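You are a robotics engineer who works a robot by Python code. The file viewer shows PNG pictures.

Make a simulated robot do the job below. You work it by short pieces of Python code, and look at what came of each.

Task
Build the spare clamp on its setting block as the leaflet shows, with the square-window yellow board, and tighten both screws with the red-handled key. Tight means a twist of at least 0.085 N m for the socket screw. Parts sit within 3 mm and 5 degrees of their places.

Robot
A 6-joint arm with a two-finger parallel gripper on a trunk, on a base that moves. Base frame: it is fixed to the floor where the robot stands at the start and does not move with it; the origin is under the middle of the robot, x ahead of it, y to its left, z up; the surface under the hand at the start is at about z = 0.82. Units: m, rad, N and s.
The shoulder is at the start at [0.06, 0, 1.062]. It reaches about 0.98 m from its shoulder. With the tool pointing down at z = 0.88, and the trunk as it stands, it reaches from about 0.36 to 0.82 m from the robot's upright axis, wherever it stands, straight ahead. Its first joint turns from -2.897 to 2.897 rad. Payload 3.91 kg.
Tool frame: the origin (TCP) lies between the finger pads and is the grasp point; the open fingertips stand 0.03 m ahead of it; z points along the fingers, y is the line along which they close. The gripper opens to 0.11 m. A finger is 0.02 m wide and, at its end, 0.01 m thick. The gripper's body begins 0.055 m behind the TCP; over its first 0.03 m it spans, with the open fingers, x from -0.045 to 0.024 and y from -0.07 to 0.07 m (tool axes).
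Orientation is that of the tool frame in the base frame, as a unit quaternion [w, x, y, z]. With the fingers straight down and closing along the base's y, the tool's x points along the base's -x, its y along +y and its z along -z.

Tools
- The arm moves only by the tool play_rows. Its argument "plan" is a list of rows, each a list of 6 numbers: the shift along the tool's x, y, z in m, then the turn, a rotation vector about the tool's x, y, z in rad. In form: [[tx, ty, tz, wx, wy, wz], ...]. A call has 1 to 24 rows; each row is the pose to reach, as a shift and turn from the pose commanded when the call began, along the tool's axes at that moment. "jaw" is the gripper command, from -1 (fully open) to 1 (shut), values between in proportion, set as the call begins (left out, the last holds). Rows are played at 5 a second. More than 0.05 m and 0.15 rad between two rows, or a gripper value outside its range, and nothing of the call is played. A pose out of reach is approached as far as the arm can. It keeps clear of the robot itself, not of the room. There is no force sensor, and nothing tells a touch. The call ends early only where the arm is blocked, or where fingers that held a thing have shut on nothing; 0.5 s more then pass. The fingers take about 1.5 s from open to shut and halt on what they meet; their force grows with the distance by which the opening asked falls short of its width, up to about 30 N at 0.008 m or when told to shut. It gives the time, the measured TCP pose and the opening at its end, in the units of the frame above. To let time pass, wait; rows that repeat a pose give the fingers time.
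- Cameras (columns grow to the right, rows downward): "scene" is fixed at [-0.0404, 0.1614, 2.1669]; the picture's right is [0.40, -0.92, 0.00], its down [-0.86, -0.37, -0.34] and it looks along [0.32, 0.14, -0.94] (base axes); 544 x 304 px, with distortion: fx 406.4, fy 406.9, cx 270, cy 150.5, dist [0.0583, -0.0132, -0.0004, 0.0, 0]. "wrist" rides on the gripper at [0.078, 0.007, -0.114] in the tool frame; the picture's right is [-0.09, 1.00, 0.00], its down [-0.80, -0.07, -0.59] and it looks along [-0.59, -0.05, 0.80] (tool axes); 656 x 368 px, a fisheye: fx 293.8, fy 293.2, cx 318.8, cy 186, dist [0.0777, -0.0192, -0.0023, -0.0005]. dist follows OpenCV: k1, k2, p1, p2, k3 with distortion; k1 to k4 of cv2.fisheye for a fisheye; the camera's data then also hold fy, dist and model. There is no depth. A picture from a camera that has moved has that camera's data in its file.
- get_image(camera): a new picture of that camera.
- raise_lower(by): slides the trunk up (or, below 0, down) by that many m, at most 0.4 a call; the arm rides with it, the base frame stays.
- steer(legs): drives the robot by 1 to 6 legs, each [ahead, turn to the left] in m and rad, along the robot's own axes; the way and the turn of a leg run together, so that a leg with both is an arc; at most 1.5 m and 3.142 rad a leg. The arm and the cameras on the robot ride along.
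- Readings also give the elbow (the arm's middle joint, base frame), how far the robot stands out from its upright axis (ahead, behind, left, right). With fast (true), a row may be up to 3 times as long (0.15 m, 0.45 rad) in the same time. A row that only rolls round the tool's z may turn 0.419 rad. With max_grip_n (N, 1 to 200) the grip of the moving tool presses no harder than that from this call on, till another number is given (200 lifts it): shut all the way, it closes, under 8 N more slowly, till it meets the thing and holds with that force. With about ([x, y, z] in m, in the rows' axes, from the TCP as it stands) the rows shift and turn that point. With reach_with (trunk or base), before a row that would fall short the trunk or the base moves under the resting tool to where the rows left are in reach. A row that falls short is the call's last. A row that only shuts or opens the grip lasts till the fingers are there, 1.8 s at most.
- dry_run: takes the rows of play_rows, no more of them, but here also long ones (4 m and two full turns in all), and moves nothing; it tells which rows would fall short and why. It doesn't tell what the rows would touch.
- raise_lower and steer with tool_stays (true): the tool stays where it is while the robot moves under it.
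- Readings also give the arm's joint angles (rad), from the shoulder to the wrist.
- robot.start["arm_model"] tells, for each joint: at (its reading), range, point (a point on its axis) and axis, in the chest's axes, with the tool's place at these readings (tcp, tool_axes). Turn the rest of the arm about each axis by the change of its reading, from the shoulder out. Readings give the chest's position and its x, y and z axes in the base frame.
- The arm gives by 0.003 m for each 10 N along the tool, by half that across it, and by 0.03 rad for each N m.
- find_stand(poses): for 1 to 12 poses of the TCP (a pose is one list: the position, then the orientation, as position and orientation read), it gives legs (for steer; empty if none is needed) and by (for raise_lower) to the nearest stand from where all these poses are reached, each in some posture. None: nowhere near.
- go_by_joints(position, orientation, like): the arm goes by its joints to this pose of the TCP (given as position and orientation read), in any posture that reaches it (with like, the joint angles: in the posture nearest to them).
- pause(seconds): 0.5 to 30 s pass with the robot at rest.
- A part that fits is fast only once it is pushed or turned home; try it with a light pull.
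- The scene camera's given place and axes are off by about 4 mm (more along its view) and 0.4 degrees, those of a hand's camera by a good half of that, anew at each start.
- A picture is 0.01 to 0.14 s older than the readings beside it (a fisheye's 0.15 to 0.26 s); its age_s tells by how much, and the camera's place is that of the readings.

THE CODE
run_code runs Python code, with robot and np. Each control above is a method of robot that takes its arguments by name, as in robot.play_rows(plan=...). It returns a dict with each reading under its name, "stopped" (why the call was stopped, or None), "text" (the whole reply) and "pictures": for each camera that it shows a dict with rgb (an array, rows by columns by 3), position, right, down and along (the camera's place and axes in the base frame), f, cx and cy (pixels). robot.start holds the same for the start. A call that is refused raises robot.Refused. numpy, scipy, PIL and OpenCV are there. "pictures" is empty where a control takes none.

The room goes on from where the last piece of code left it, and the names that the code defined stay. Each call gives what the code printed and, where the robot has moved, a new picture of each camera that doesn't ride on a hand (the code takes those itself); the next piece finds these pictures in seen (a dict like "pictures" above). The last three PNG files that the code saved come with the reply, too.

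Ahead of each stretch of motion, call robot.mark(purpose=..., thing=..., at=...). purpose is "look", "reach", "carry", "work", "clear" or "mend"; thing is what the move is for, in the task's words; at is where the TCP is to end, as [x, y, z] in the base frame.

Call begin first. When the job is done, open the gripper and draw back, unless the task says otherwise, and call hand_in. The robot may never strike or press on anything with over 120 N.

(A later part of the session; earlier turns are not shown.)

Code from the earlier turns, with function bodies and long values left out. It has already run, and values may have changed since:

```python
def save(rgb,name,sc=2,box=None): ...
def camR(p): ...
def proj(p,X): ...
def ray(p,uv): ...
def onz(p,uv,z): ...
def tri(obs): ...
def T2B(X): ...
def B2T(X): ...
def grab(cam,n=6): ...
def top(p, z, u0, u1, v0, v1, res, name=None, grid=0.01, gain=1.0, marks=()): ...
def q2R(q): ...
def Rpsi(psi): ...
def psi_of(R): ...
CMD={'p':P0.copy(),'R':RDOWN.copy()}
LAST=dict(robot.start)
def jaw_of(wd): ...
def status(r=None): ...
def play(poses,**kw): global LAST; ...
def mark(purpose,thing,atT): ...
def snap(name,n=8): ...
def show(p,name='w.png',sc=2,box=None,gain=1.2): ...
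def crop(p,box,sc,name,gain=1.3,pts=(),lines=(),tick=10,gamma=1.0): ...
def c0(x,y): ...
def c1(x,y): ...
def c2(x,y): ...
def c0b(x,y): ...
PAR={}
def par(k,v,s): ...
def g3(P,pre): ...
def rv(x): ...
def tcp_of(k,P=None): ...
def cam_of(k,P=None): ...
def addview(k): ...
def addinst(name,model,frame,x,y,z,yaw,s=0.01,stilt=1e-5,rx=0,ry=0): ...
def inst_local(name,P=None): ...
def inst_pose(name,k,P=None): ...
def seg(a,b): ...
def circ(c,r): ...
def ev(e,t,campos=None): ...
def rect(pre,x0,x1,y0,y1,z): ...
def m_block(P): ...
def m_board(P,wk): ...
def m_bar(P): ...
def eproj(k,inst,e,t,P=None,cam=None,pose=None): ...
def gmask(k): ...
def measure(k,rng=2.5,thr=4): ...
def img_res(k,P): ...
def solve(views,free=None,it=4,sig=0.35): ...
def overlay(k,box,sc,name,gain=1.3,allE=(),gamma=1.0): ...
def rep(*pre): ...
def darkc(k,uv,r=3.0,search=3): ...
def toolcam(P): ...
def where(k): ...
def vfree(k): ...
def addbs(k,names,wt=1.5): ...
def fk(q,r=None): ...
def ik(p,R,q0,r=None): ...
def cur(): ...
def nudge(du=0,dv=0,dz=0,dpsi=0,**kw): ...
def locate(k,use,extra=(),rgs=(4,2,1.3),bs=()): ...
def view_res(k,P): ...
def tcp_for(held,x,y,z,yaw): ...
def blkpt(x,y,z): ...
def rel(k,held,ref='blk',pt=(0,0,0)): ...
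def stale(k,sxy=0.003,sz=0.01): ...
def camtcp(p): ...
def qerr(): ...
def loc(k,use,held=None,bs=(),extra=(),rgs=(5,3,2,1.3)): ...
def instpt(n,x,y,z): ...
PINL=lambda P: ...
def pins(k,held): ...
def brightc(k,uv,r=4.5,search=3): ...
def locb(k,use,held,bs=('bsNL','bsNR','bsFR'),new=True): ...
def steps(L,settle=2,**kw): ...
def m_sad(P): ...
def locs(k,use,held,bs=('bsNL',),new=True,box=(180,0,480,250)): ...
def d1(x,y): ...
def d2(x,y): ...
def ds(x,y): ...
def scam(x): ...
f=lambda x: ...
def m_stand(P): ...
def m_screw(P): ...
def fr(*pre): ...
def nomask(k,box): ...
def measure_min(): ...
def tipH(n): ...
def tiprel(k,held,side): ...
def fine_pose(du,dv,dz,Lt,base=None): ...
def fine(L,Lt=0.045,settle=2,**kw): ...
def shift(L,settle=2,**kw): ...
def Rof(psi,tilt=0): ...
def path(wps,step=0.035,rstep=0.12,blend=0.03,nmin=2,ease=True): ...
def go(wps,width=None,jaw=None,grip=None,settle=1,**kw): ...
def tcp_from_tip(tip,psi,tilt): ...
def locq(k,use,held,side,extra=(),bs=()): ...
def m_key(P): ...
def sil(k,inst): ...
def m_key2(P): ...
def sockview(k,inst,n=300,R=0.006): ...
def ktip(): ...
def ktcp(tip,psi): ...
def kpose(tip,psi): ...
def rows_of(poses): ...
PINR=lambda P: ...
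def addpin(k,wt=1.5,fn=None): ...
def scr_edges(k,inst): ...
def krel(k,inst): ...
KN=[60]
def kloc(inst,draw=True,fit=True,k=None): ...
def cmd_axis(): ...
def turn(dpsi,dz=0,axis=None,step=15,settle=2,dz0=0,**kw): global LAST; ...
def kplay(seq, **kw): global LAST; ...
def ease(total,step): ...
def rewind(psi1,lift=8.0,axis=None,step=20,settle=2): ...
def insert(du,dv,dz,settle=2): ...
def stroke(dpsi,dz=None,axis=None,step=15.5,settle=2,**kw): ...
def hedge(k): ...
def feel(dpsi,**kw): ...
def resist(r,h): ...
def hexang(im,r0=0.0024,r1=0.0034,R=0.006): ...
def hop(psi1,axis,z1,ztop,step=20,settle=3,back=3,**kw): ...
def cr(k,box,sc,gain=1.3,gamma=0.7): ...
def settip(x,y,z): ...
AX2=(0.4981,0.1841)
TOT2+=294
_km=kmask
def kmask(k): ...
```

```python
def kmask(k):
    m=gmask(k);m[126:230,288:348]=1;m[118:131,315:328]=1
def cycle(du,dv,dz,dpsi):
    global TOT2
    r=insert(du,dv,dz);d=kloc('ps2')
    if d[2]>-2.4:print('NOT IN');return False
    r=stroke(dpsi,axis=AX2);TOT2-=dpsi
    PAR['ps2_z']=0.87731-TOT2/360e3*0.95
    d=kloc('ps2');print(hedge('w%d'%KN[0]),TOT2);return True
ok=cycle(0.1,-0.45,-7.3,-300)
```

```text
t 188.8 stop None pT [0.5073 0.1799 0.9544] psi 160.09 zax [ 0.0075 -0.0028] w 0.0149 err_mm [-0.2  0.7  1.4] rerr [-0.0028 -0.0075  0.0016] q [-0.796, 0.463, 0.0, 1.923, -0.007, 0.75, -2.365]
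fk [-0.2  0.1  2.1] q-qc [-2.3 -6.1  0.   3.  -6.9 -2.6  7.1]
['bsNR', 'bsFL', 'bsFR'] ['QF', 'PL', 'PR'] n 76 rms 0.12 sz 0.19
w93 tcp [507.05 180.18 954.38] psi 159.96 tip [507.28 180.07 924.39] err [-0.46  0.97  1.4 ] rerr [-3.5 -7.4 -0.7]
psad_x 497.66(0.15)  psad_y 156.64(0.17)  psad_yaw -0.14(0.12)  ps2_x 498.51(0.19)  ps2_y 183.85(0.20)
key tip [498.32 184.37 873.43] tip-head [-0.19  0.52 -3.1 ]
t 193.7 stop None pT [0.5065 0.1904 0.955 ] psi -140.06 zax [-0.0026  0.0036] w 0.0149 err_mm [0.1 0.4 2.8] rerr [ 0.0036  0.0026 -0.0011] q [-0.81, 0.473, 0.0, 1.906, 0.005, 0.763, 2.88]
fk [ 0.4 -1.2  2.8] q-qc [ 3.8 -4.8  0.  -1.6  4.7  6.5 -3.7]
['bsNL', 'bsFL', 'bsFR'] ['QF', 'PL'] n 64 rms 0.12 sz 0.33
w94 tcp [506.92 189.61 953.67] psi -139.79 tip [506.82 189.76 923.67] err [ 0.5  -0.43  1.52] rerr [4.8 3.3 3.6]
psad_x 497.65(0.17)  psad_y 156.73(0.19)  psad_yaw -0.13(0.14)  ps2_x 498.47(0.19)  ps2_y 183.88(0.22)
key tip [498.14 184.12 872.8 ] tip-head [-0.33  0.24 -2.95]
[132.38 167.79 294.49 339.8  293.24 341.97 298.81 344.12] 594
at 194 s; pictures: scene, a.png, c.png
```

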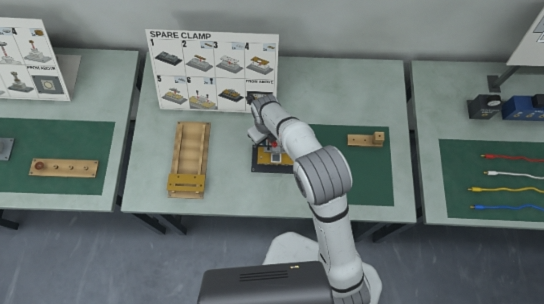

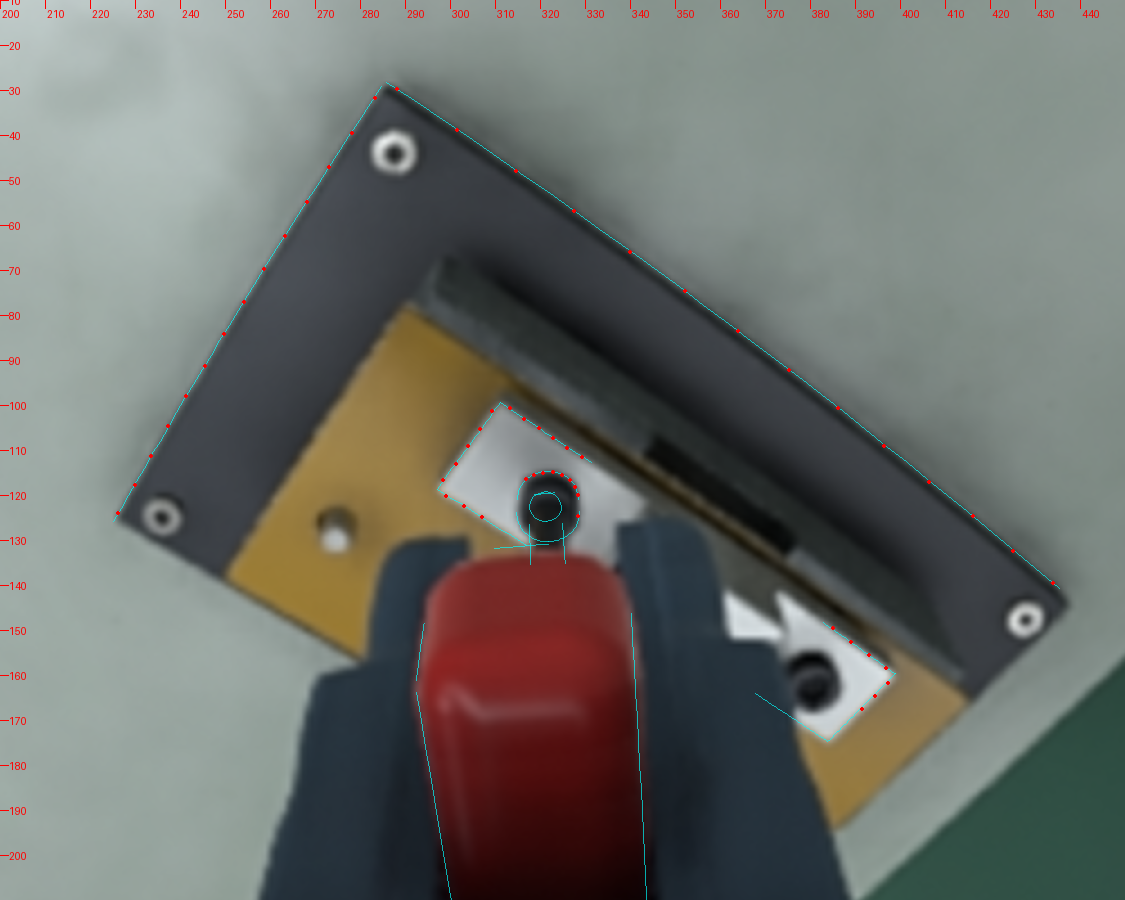

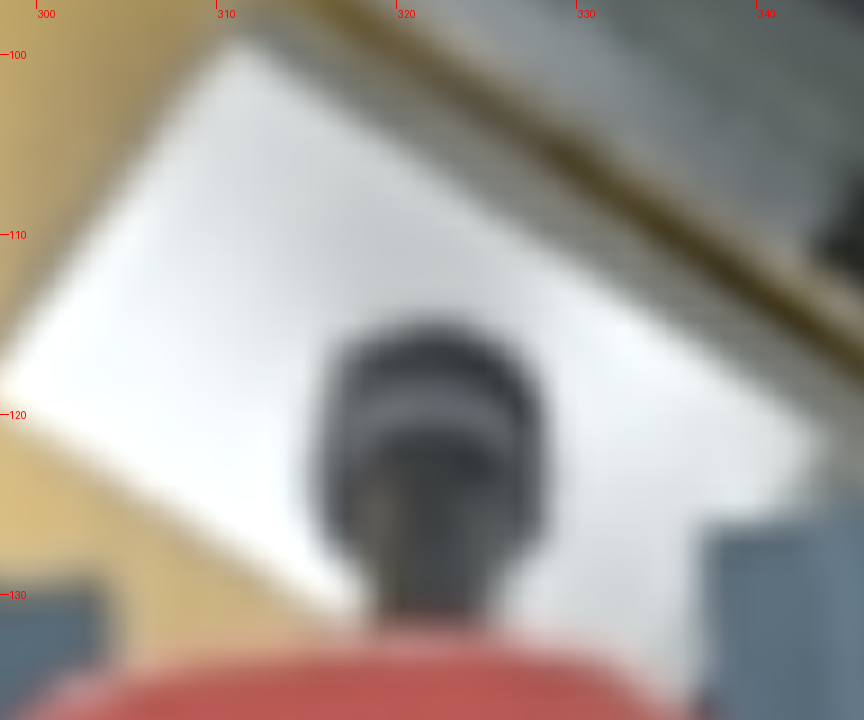

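```python
def recentre(psi,axis,inst='ps2',lift=7.5,**kw):
    r=rewind(psi,lift=lift,axis=axis,settle=3)
    d=kloc(inst);print(hedge('w%d'%KN[0]))
    return -0.8*(d[:2]-np.array([-0.1,0.3]))
c=recentre(166.0,(0.4981,0.1836));print('corr',c)
if np.abs(c).max()<1.3: ok=cycle(c[0],c[1],-7.5,-300)
```

```text
t 198.6 stop None pT [0.5076 0.1806 0.9593] psi 166.05 zax [-0.0025 -0.0013] w 0.0149 err_mm [-0.2  0.3 -0.3] rerr [-0.0013  0.0025  0.0009] q [-0.794, 0.457, 0.0, 1.915, 0.0, 0.771, -2.478]
fk [-0.5 -0.8  0.5] q-qc [ 1.1 -1.7  0.   1.3 -0.1  2.  -2.4]
['bsNR', 'bsFL', 'bsFR'] ['QF', 'PL', 'PR'] n 81 rms 0.15 sz 0.19
w95 tcp [507.05 180.3  959.18] psi 165.85 tip [506.96 180.27 929.18] err [-0.76 -0.05 -0.47] rerr [-1.2  3.  -2.6]
psad_x 497.68(0.15)  psad_y 157.14(0.18)  psad_yaw -0.16(0.13)  ps2_x 498.39(0.18)  ps2_y 184.17(0.20)
key tip [497.06 183.69 878.34] tip-head [-1.33 -0.48  2.59]
[132.33 164.14 295.09 339.83 293.55 342.2  299.25 343.65]
corr [0.9832 0.6243]
t 199.9 stop None pT [0.5093 0.1813 0.9533] psi 165.94 zax [-0.0025 -0.0013] w 0.0149 err_mm [0.5 0.3 1.1] rerr [-0.0013  0.0025 -0.0011] q [-0.794, 0.471, 0.0, 1.913, 0.0, 0.761, -2.477]
fk [-0.3 -1.   1.7] q-qc [ 1.6 -2.9  0.  -1.1  0.1  7.4 -2.1]
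['bsNR', 'bsFL', 'bsFR'] ['QF', 'PL', 'PR'] n 76 rms 0.12 sz 0.19
w96 tcp [508.75 181.48 953.57] psi 166.01 tip [508.68 181.41 923.57] err [-0.03  0.5   1.42] rerr [-2.3  2.4  0.1]
psad_x 497.72(0.14)  psad_y 157.02(0.18)  psad_yaw -0.25(0.12)  ps2_x 498.54(0.19)  ps2_y 184.21(0.20)
key tip [498.81 184.76 872.72] tip-head [ 0.27  0.54 -3.03]
t 204.9 stop None pT [0.5067 0.1892 0.9537] psi -134.24 zax [-0.0004  0.002 ] w 0.0149 err_mm [ 0.9 -1.7  2.4] rerr [ 0.002   0.0004 -0.0042] q [-0.813, 0.473, 0.0, 1.909, 0.003, 0.757, 2.782]
fk [ 0.6 -1.   2.7] q-qc [ 3.1 -5.3  0.  -0.4  3.   3.   0.5]
['bsNL', 'bsFL', 'bsFR'] ['QF', 'PL'] n 63 rms 0.14 sz 0.32
w97 tcp [506.51 190.33 953.05] psi -134.11 tip [506.53 190.38 923.05] err [ 0.75 -0.55  1.73] rerr [ 1.4 -0.6 -2. ]
psad_x 498.03(0.17)  psad_y 156.55(0.18)  psad_yaw -0.37(0.16)  ps2_x 498.96(0.18)  ps2_y 183.58(0.21)
key tip [498.67 183.75 872.16] tip-head [-0.29  0.17 -2.79]
[132.47 168.1  294.5  339.85 293.08 341.96 298.89 343.81] 894
at 205 s; pictures: scene, a.png, c.png
```

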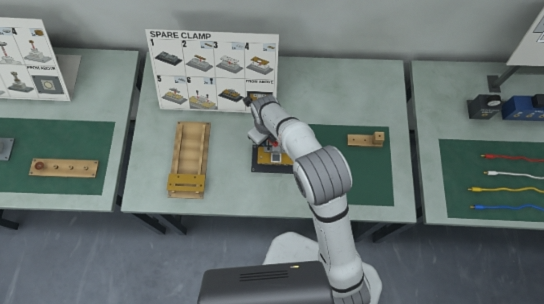

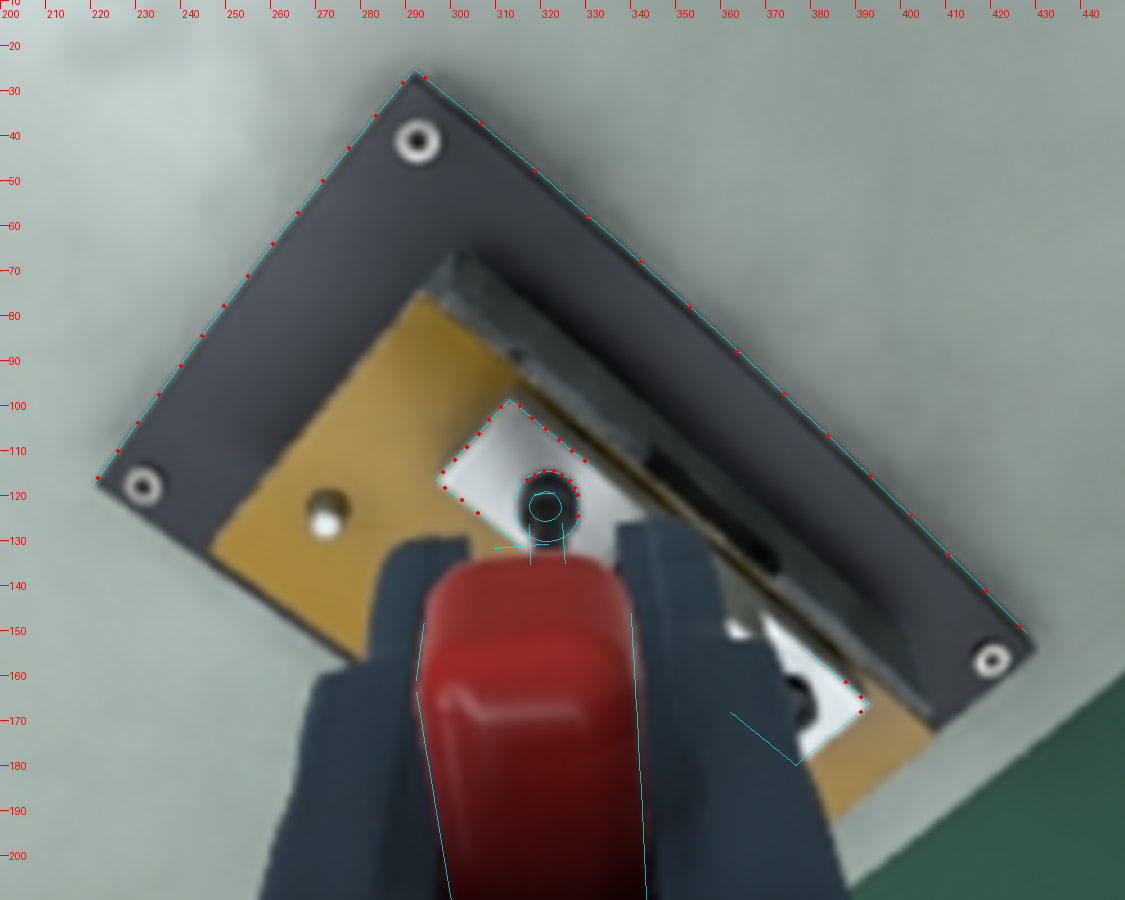

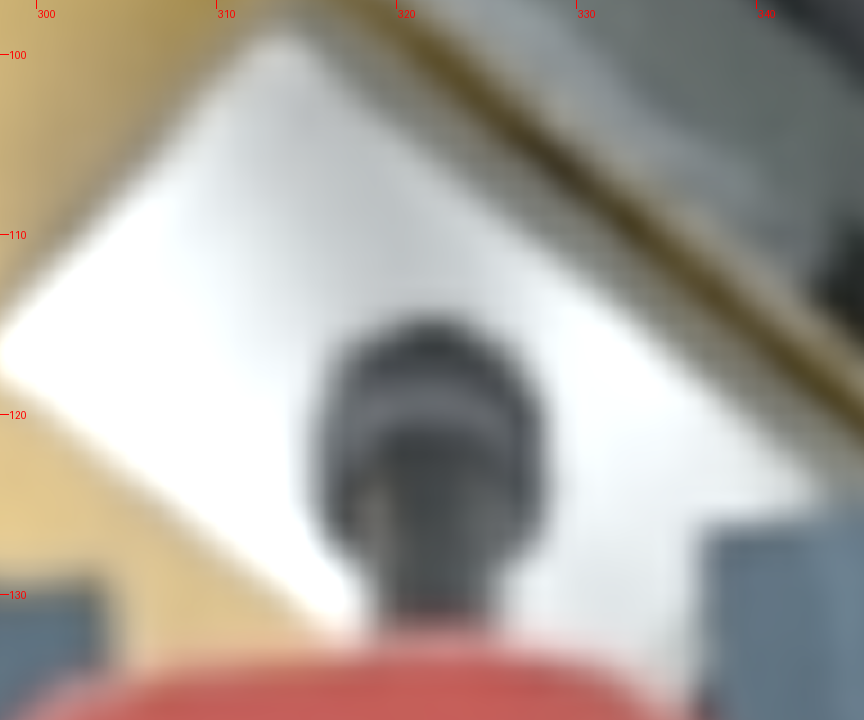

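```python
c=recentre(173.0,(0.4987,0.1836));print('corr',c)
if np.abs(c).max()<1.3: ok=cycle(c[0],c[1],-7.2,-300)
```

```text
t 209.7 stop None pT [0.5096 0.1799 0.9588] psi 173.19 zax [ 0.0019 -0.0005] w 0.0149 err_mm [ 0.8 -1.7 -0. ] rerr [-0.0005 -0.0019  0.0033] q [-0.796, 0.461, 0.0, 1.911, -0.002, 0.77, -2.599]
fk [-0.4 -0.9  0.5] q-qc [ 0.8 -2.   0.   1.7 -1.9  0.8 -3.1]
['bsNR', 'bsFL', 'bsFR'] ['QF', 'PL', 'PR'] n 80 rms 0.13 sz 0.20
w98 tcp [508.6  181.31 958.69] psi 173.17 tip [508.63 181.27 928.69] err [-0.13 -0.25 -0.13] rerr [-1.2 -0.9  3. ]
psad_x 497.86(0.15)  psad_y 156.91(0.18)  psad_yaw -0.17(0.13)  ps2_x 498.58(0.18)  ps2_y 183.77(0.19)
key tip [498.57 183.43 877.81] tip-head [-0.01 -0.34  2.86]
[132.42 163.17 295.11 339.82 293.45 342.4  299.13 344.11]
corr [-0.0699  0.5145]
t 211.0 stop None pT [0.5101 0.1812 0.9531] psi 173.08 zax [0.0005 0.0019] w 0.0149 err_mm [ 1.4 -0.9  1.5] rerr [ 0.0019 -0.0005  0.0014] q [-0.794, 0.471, 0.0, 1.915, 0.002, 0.756, -2.601]
fk [-0.2 -1.7  1.6] q-qc [ 3.5 -4.1  0.   1.4  1.9  3.2 -5.7]
['bsFL', 'bsFR'] ['QF', 'PL', 'PR'] n 77 rms 0.13 sz 0.20
w99 tcp [508.84 181.68 952.83] psi 173.03 tip [508.88 181.72 922.83] err [ 0.18 -0.39  1.22] rerr [ 1.3 -1.3  0.4]
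psad_x 497.92(0.15)  psad_y 156.62(0.18)  psad_yaw -0.24(0.13)  ps2_x 498.78(0.19)  ps2_y 183.71(0.21)
key tip [498.85 184.03 871.95] tip-head [ 0.07  0.32 -3.  ]
t 215.9 stop None pT [0.5049 0.1919 0.9515] psi -127.09 zax [ 0.003  -0.0033] w 0.0149 err_mm [0.1 0.1 0.7] rerr [-0.0033 -0.003  -0.0015] q [-0.819, 0.475, 0.0, 1.911, -0.003, 0.756, 2.667]
fk [-0.3 -0.4  1.7] q-qc [-0.4 -3.6  0.   0.1 -2.9  3.7  5.1]
['bsNL', 'bsFL', 'bsFR'] ['QF', 'QL'] n 59 rms 0.11 sz 0.35
w100 tcp [504.59 192.16 951.89] psi -126.76 tip [504.65 192.05 921.89] err [-0.29  0.39  1.11] rerr [-3.6 -2.1  4.2]
psad_x 497.74(0.22)  psad_y 156.63(0.18)  psad_yaw -0.22(0.27)  ps2_x 498.56(0.18)  ps2_y 183.65(0.20)
key tip [497.79 184.22 871.03] tip-head [-0.76  0.57 -3.13]
[132.56 168.13 294.57 339.81 293.07 341.59 298.82 343.4 ] 1194
at 216 s; pictures: scene, a.png, c.png
```

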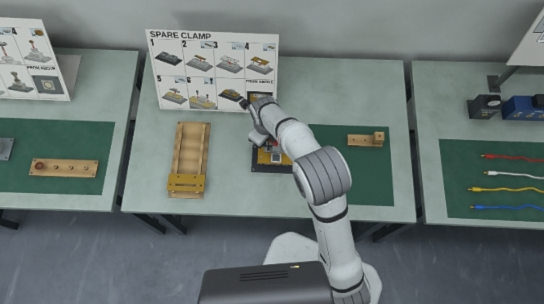

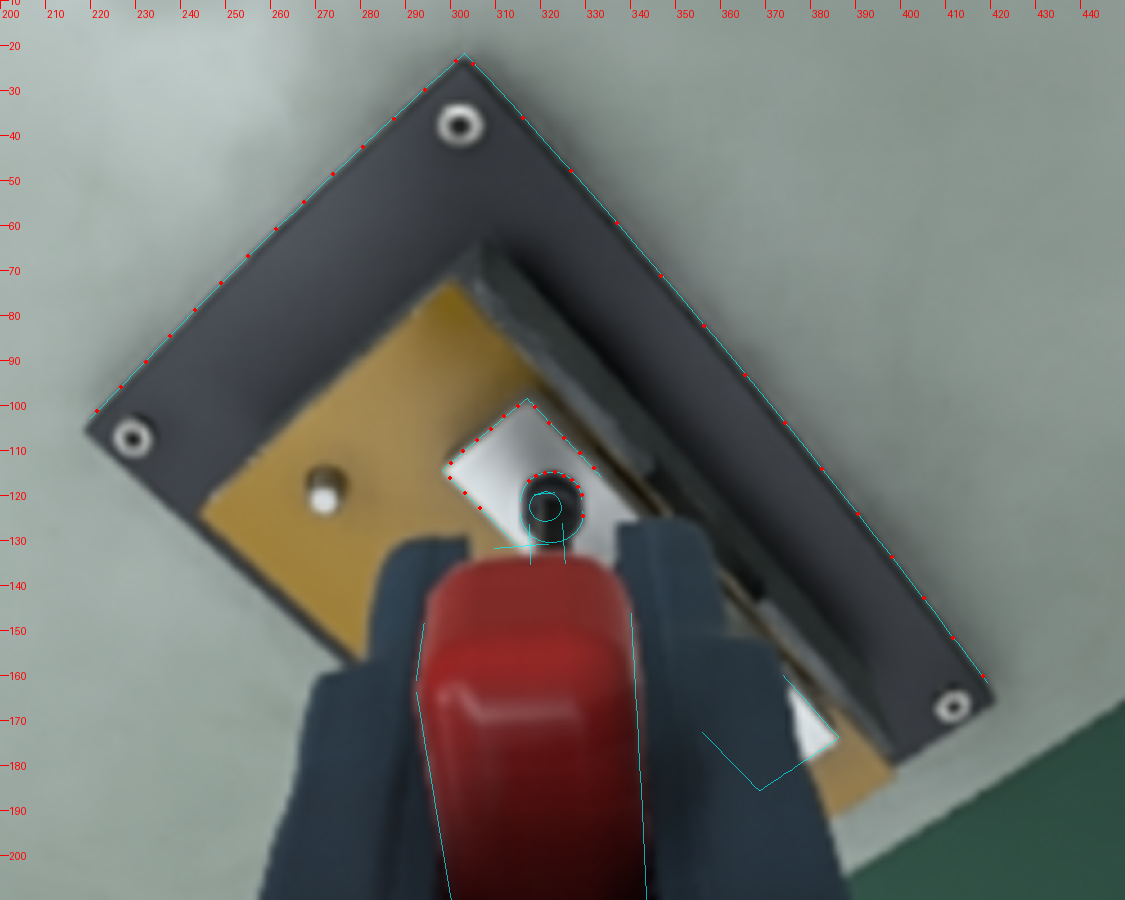

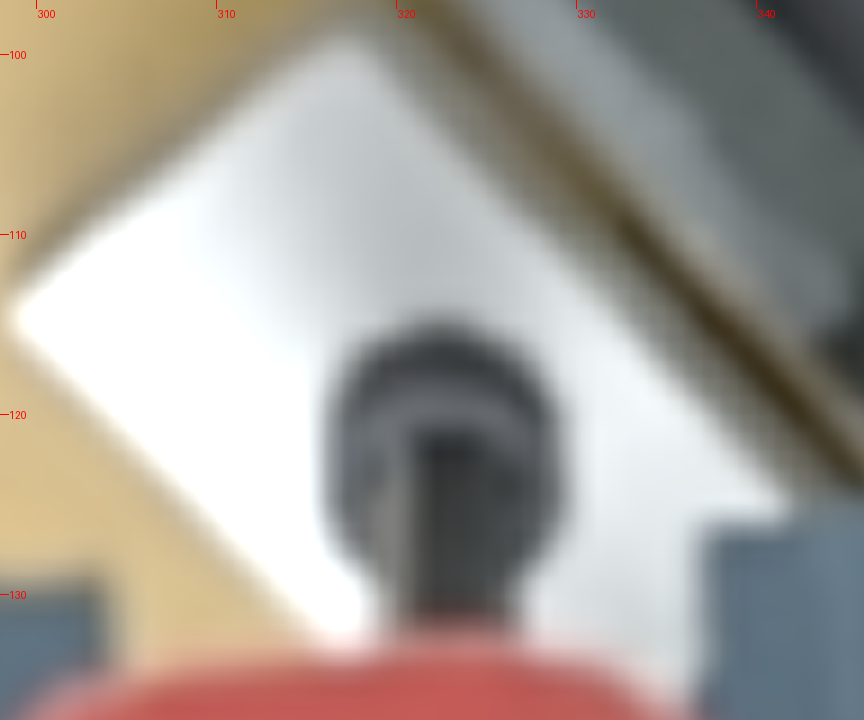

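```python
c=recentre(179.0,(0.4984,0.1837),lift=7.7);print('corr',c)
if np.abs(c).max()<1.3:
    r=insert(c[0],c[1],-7.9);d=kloc('ps2')
    if d[2]<-2.4:
        r=stroke(-140,axis=AX2,max_grip_n=14,step=12);TOT2+=140
        PAR['ps2_z']=0.87731-TOT2/360e3*0.95
        d=kloc('ps2');print(hedge('w%d'%KN[0]),TOT2)
```

```text
t 220.8 stop None pT [0.5091 0.1835 0.9586] psi 179.11 zax [-0.002   0.0004] w 0.0149 err_mm [0.5 0.8 0.1] rerr [0.0004 0.002  0.0019] q [-0.799, 0.464, 0.0, 1.906, -0.002, 0.773, -2.698]
fk [ 0.4 -0.1  0.7] q-qc [ 0.1  0.2  0.  -2.8 -1.9  4.3  0.3]
['bsFL', 'bsFR'] ['QF', 'PL', 'PR'] n 82 rms 0.20 sz 0.21
w101 tcp [508.36 183.46 957.94] psi 178.73 tip [508.33 183.42 927.94] err [-0.22  0.74 -0.54] rerr [-1.2  1.1 -4.7]
psad_x 497.87(0.15)  psad_y 156.45(0.18)  psad_yaw -0.15(0.13)  ps2_x 498.66(0.18)  ps2_y 183.55(0.20)
key tip [498.   184.59 877.08] tip-head [-0.66  1.04  2.92]
[132.49 162.9  295.29 339.9  293.29 342.19 299.24 343.52]
corr [ 0.4463 -0.5953]
t 222.1 stop None pT [0.5102 0.1828 0.955 ] psi 178.99 zax [-0.0043 -0.0012] w 0.0149 err_mm [1.1 0.6 4.4] rerr [-0.0012  0.0043 -0.0001] q [-0.796, 0.473, 0.0, 1.904, 0.0, 0.771, -2.704]
fk [ 0.1 -0.7  5.3] q-qc [ 1.3 -6.8  0.  -6.7 -0.  19.3 -3.8]
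['bsFL', 'bsFR'] ['QF', 'PL', 'PR'] n 80 rms 0.19 sz 0.20
w102 tcp [509.08 182.09 955.24] psi 178.93 tip [508.96 182.03 925.24] err [ 0.05 -0.03  4.66] rerr [-2.2  4.1 -1.2]
psad_x 497.83(0.14)  psad_y 156.48(0.18)  psad_yaw -0.15(0.13)  ps2_x 498.53(0.18)  ps2_y 183.43(0.20)
key tip [498.47 183.1  874.41] tip-head [-0.06 -0.32  0.25]
at 222 s; pictures: scene, a.png, c.png
```

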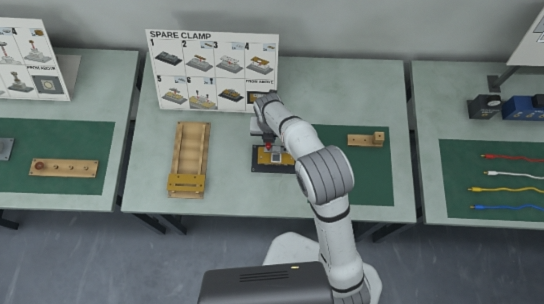

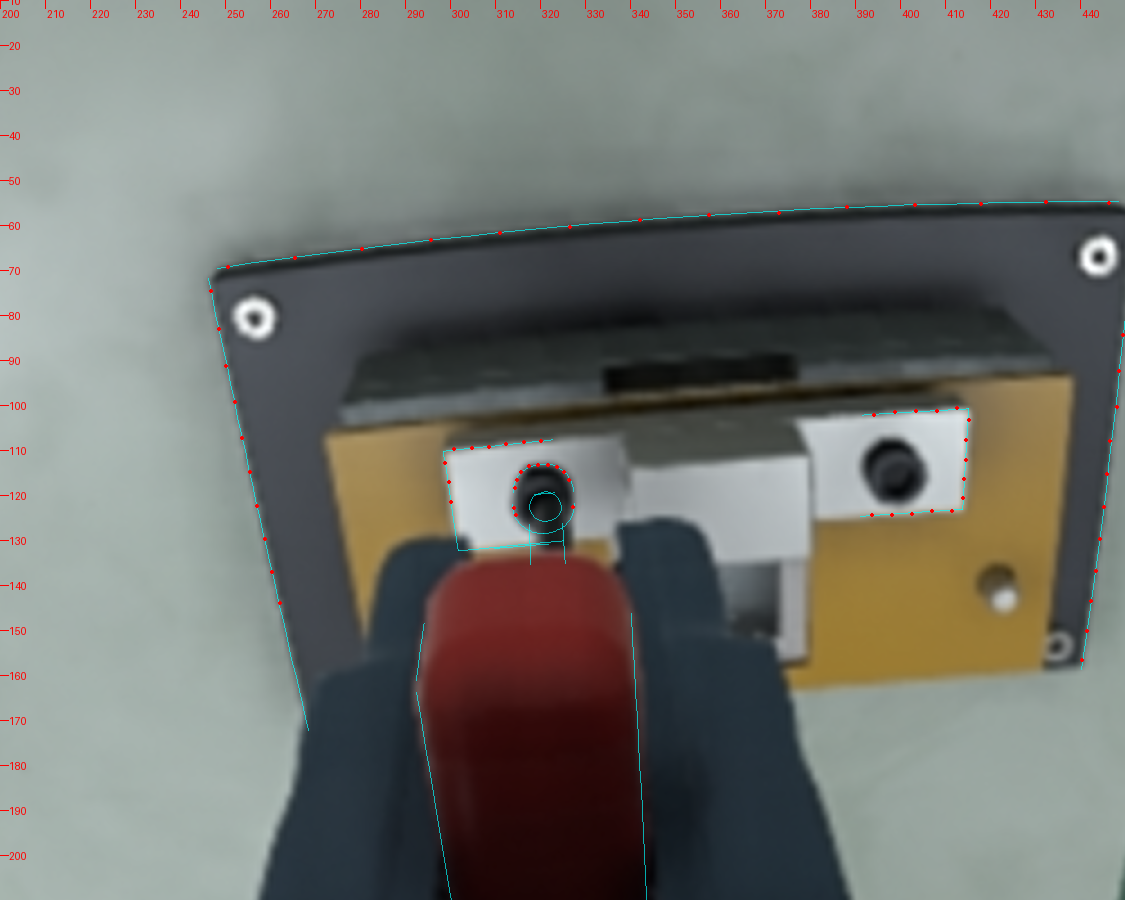

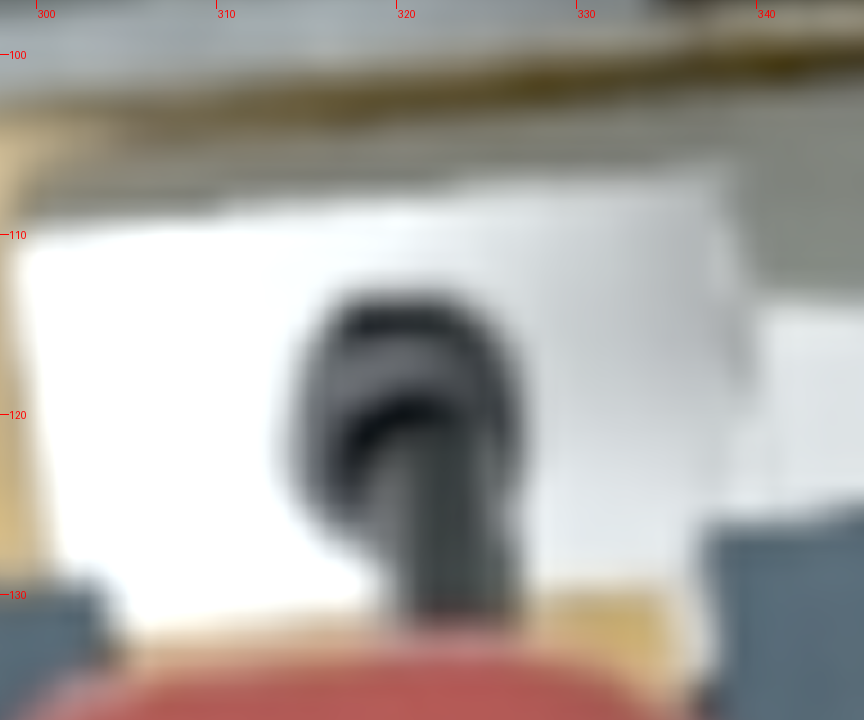

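```python
settip(0.0107,-0.0001,-0.0807);KX=np.array([0.0103,-0.0002,0.0])
krel('w102','ps2')
mark('mend','left-hand socket screw, with the red-handled key',cur()[:3]+[0.0005,0.0012,0.001])
a0=cmd_axis();psi=CMD['psi']
seq=[(a0+np.array(x)/1000,psi) for x in ((0,0,3.0),(0.3,0.7,5.2),(0.5,1.2,5.4),(0.5,1.2,4.0),(0.5,1.2,2.0),(0.5,1.2,0),(0.5,1.2,0),(0.5,1.2,0))]
r=kplay(seq);d=kloc('ps2');print(hedge('w%d'%KN[0]))
```

```text
tip [ 10.7   -0.1  -80.67]
key tip [498.05 182.21 874.62] tip-head [-0.48 -1.21  0.46]
t 223.8 stop None pT [0.5099 0.1837 0.9522] psi 178.99 zax [0.0024 0.0016] w 0.0149 err_mm [0.4 0.4 1.6] rerr [ 0.0016 -0.0024 -0.0001] q [-0.796, 0.475, 0.0, 1.911, 0.002, 0.754, -2.702]
fk [ 0.2 -1.3  1.8] q-qc [ 3.1 -4.3  0.   1.2  1.9  1.6 -3.5]
['bsFL', 'bsFR'] ['QF', 'PL', 'PR'] n 73 rms 0.20 sz 0.21
w103 tcp [509.46 183.2  951.59] psi 178.95 tip [509.54 183.22 921.59] err [-0.07 -0.13  1.01] rerr [ 0.8 -2.5 -0.9]
psad_x 497.81(0.15)  psad_y 156.49(0.18)  psad_yaw -0.11(0.13)  ps2_x 498.56(0.19)  ps2_y 183.77(0.23)
key tip [498.97 183.56 870.9 ] tip-head [ 0.4  -0.22 -3.26]
[132.49 162.52 295.24 339.77 293.33 342.28 299.24 343.67]
at 224 s; pictures: scene, a.png, c.png
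```

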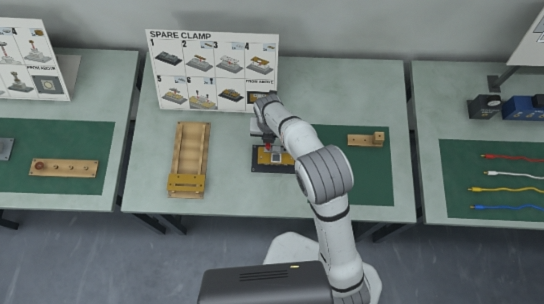

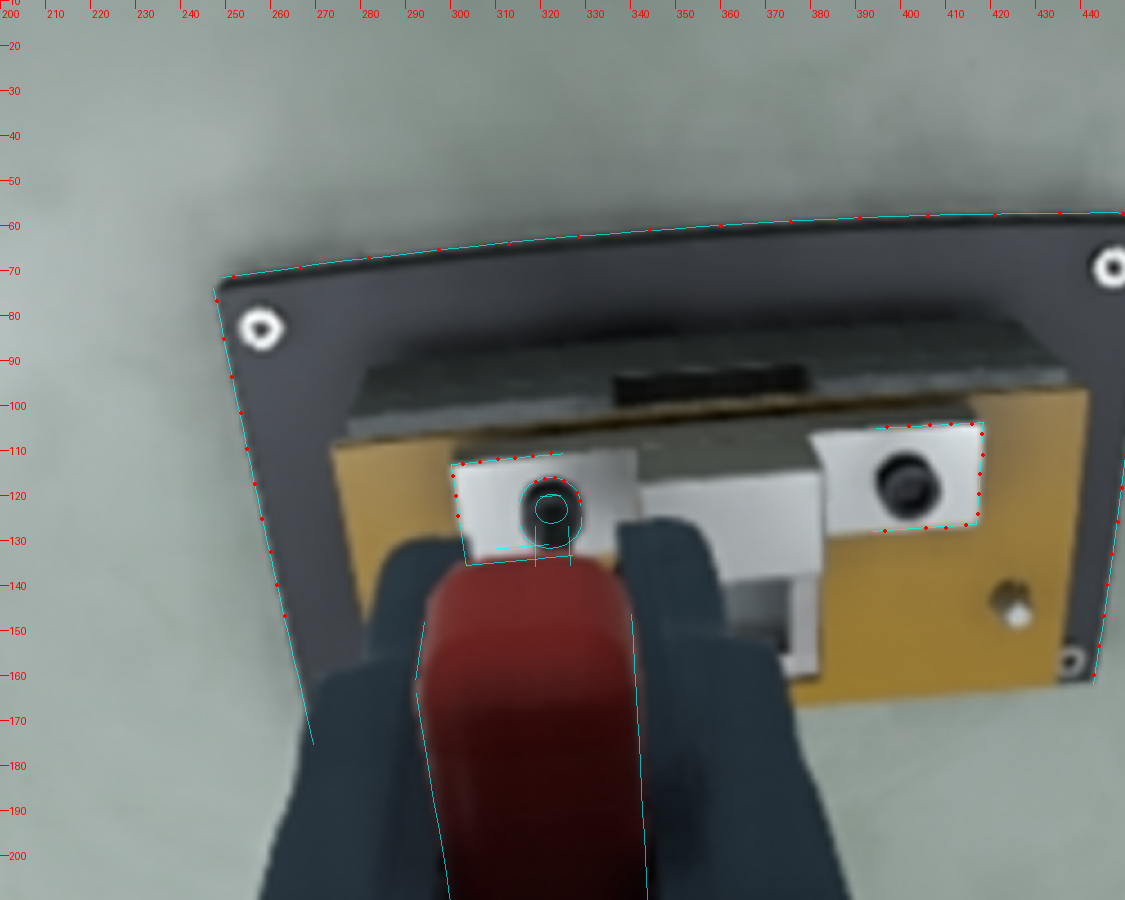

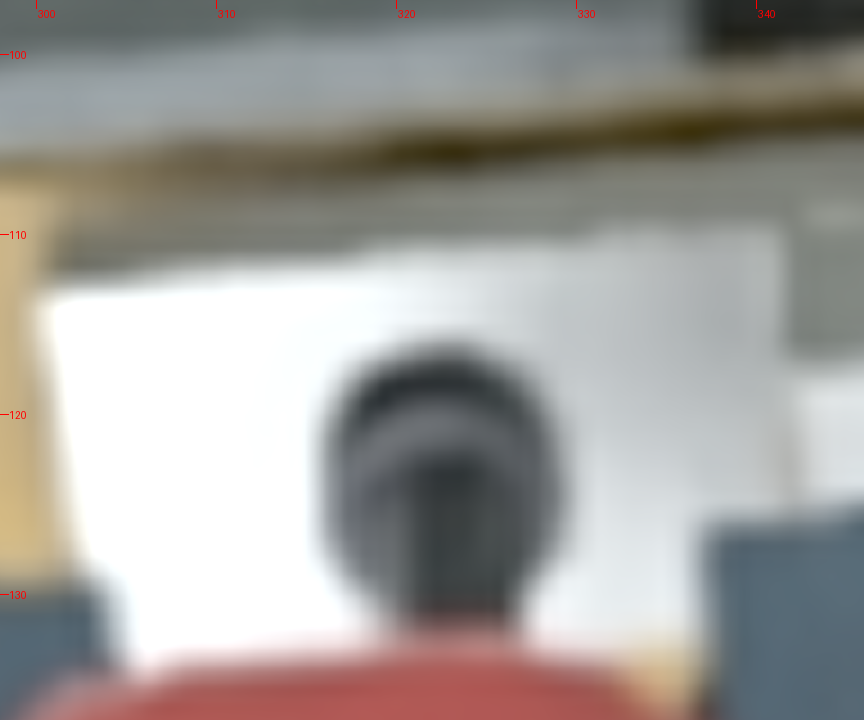

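```python
mark('work','left-hand socket screw, with the red-handled key',ktcp((0.4986,0.1837,0.870),-140)[:3])
settip(0.0109,-0.0001,-0.0805);KX=np.array([0.0107,-0.0002,0.0]);AX2=(0.4983,0.1839)
r=stroke(-140,axis=AX2,max_grip_n=14,step=12);TOT2+=140
KN[0]+=1;snap('w%d'%KN[0]);h=hedge('w%d'%KN[0]);print(h)
def feel(dpsi,settle=2,**kw):
    r=stroke(dpsi,step=8.4,settle=settle,**kw)
    KN[0]+=1;k='w%d'%KN[0];snap(k,8);h=hedge(k);print('  ',k,h,'mid %.2f'%((h[4]+h[5])/2))
    return r,h
if not resist(r,h):
    for dp in (-45,-45,-40,-30):
        r,h=feel(dp);TOT2-=dp
        if resist(r,h):print('RESIST');break
PAR['ps2_z']=0.87731-TOT2/360e3*0.95
d=kloc('ps2');print(TOT2)
```

```text
tip [ 10.9   -0.1  -80.46]
t 227.1 stop None pT [0.4901 0.1774 0.9518] psi 38.60 zax [0.0017 0.0023] w 0.0156 err_mm [0.3 0.1 1.6] rerr [ 0.0023 -0.0017 -0.007 ] q [-0.801, 0.436, 0.0, 1.979, 0.002, 0.721, -0.25]
fk [ 0.7 -1.4  2.5] q-qc [ 3.8 -6.4  0.   2.   2.  -1.4 -0.8]
[133.1  165.09 295.29 340.08 293.98 342.68 299.04 344.26]
t 229.2 stop None pT [0.4886 0.1838 0.9507] psi -6.00 zax [-0.0034  0.0029] w 0.0156 err_mm [ 0.9 -1.4  0.6] rerr [0.0029 0.0034 0.    ] q [-0.817, 0.442, 0.0, 1.972, 0.005, 0.73, 0.546]
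fk [ 0.3 -1.8  1.5] q-qc [ 5.1 -2.7  0.  -0.9  5.2  6.  -7.5]
   w105 [133.08 165.73 295.35 339.93 293.7  342.38 299.73 344.62] mid 318.04
t 231.3 stop None pT [0.4929 0.1918 0.9509] psi -51.06 zax [-0.0024 -0.0032] w 0.0156 err_mm [ 1.1 -0.6  1. ] rerr [-0.0032  0.0024 -0.001 ] q [-0.831, 0.456, 0.0, 1.948, -0.003, 0.74, 1.353]
fk [ 0.2 -0.4  1.5] q-qc [ 0.1 -1.7  0.  -2.5 -3.1  6.7  5.2]
   w106 [132.87 165.32 295.22 339.67 293.7  342.17 299.2  343.79] mid 317.94
t 233.2 stop None pT [0.4983 0.1948 0.9516] psi -91.20 zax [-0.0017 -0.0011] w 0.0156 err_mm [-0.4  0.2  1.8] rerr [-0.0011  0.0017 -0.0034] q [-0.829, 0.469, 0.0, 1.925, 0.0, 0.749, 2.046]
fk [-0.1 -0.1  1.6] q-qc [ 0.1 -2.3  0.  -1.7 -0.   5.5  2. ]
   w107 [132.89 165.03 294.85 339.36 293.11 341.68 298.75 343.38] mid 317.39
t 234.9 stop None pT [0.5041 0.1925 0.9512] psi -120.81 zax [-0.0006  0.0019] w 0.0156 err_mm [ 0.1 -0.4  1.5] rerr [0.0019 0.0006 0.0034] q [-0.817, 0.476, 0.0, 1.911, 0.003, 0.754, 2.55]
fk [ 1.  -1.5  2.3] q-qc [ 4.4 -3.6  0.  -1.7  2.8  4.6 -9.8]
   w108 [133.14 168.53 293.98 339.18 292.39 341.14 298.48 343.83] mid 316.76
RESIST
['bsNL', 'bsFL', 'bsFR'] ['PN', 'QF', 'QL'] n 63 rms 0.12 sz 0.28
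w109 tcp [504.7  192.34 951.  ] psi -120.72 tip [504.7  192.36 921.  ] err [ 0.72 -0.63  1.25] rerr [0.9 0.1 4.8]
psad_x 498.32(0.22)  psad_y 156.42(0.17)  psad_yaw -0.23(0.27)  ps2_x 498.92(0.18)  ps2_y 183.35(0.20)
key tip [499.04 183.09 870.53] tip-head [ 0.11 -0.26 -2.84]
1494
at 235 s; pictures: scene, a.png, c.png
```

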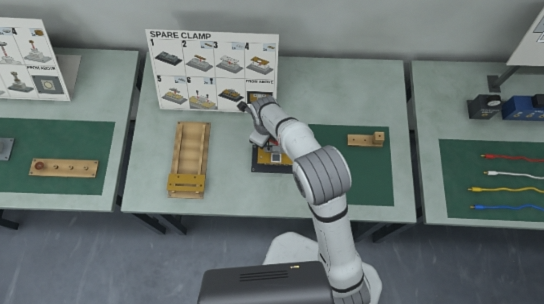

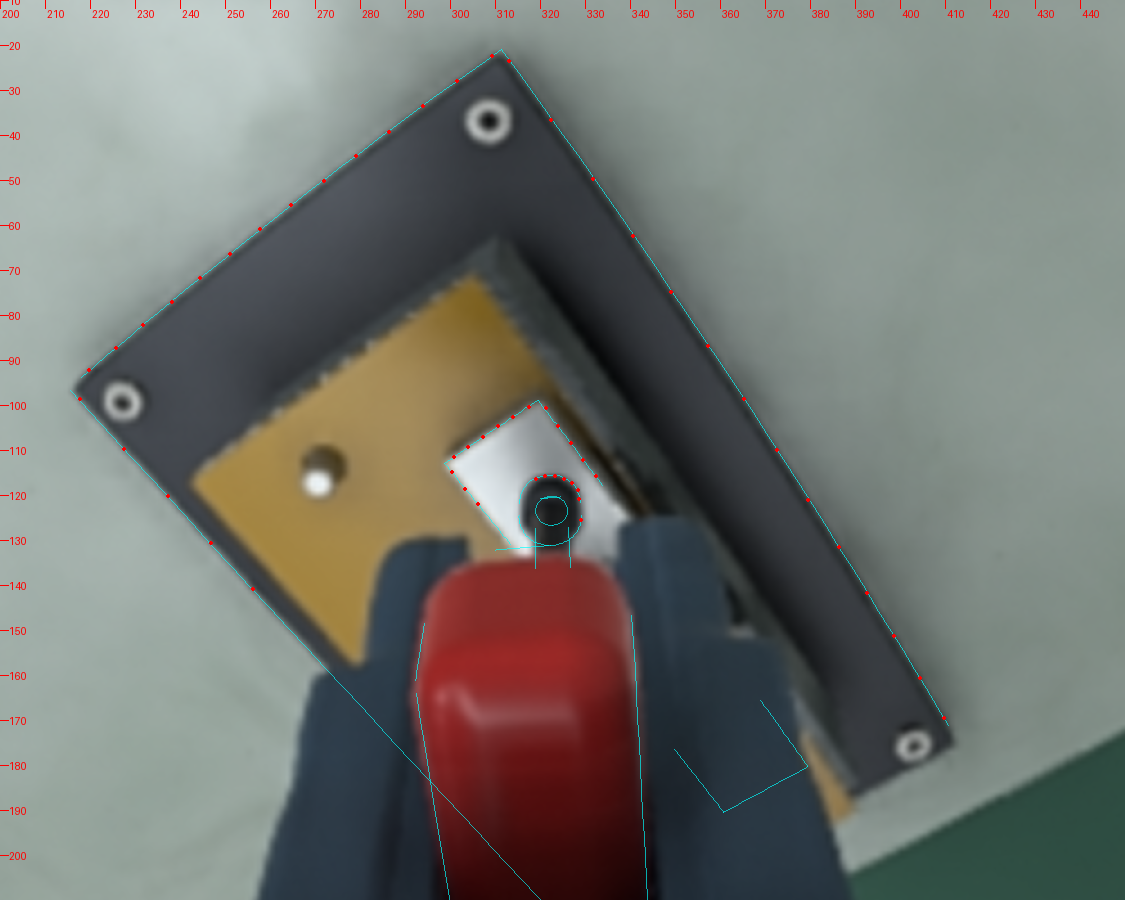

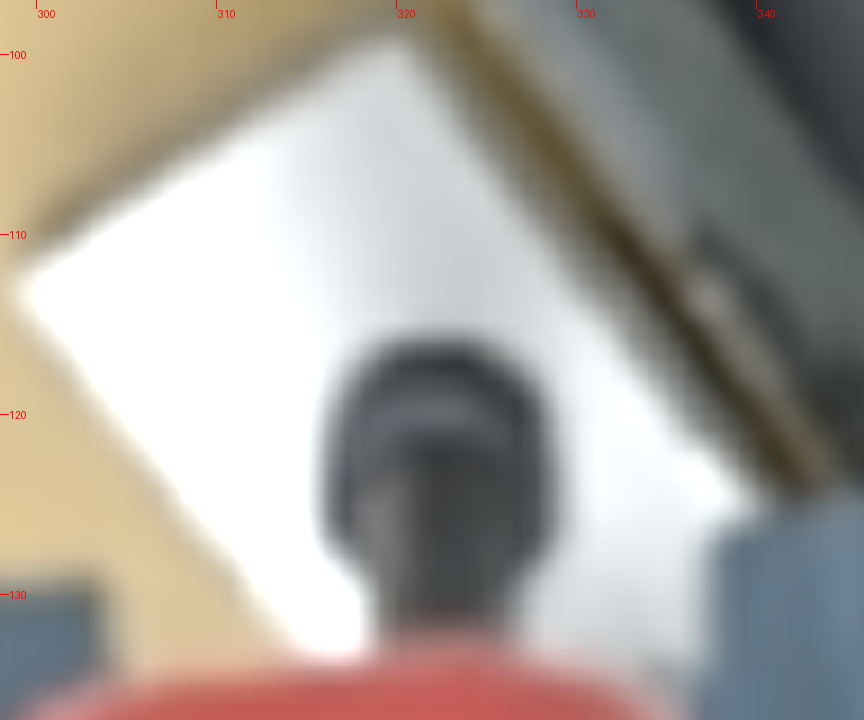

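```python
print(LAST["joints allow a turn about the tool's z of"])
r,h=feel(-13);TOT2+=13
if r['gripper_width']<0.0163:
    r,h=feel(-11);TOT2+=11
d=kloc('ps2');print(TOT2)
```

```text
[0.349, -5.585]
t 236.2 stop None pT [0.5072 0.19   0.9503] psi -133.32 zax [0.0015 0.0024] w 0.0156 err_mm [ 1.3 -1.4  0.6] rerr [ 0.0024 -0.0015  0.0119] q [-0.813, 0.476, 0.0, 1.911, 0.003, 0.75, 2.765]
fk [ 0.7 -1.4  2.3] q-qc [  3.9  -5.4   0.    1.5   3.   -0.8 -17.3]
   w110 [133.09 168.82 293.39 338.99 291.91 341.09 298.18 343.48] mid 316.50
t 237.5 stop None pT [0.5087 0.19   0.9519] psi -144.17 zax [0.0017 0.0022] w 0.0157 err_mm [1.5 0.1 2.2] rerr [ 0.0022 -0.0017  0.0145] q [-0.81, 0.478, 0.0, 1.909, 0.002, 0.752, 2.953]
fk [ 0.4 -1.2  1.8] q-qc [  3.1  -4.1   0.    1.    2.    0.7 -17.5]
   w111 [133.15 168.8  293.14 338.49 291.66 341.04 297.7  343.92] mid 316.35
['bsNL', 'bsFL', 'bsFR'] ['QF', 'PL'] n 64 rms 0.13 sz 0.32
w112 tcp [507.76 189.09 950.79] psi -144.29 tip [507.8  189.18 920.79] err [ 0.58 -0.78  1.1 ] rerr [ 2.8 -1.2 12.4]
psad_x 498.13(0.16)  psad_y 156.11(0.19)  psad_yaw -0.64(0.13)  ps2_x 499.11(0.18)  ps2_y 183.14(0.23)
key tip [498.94 183.04 870.29] tip-head [-0.17 -0.1  -3.07]
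1518
at 238 s; pictures: scene, a.png, c.png
```

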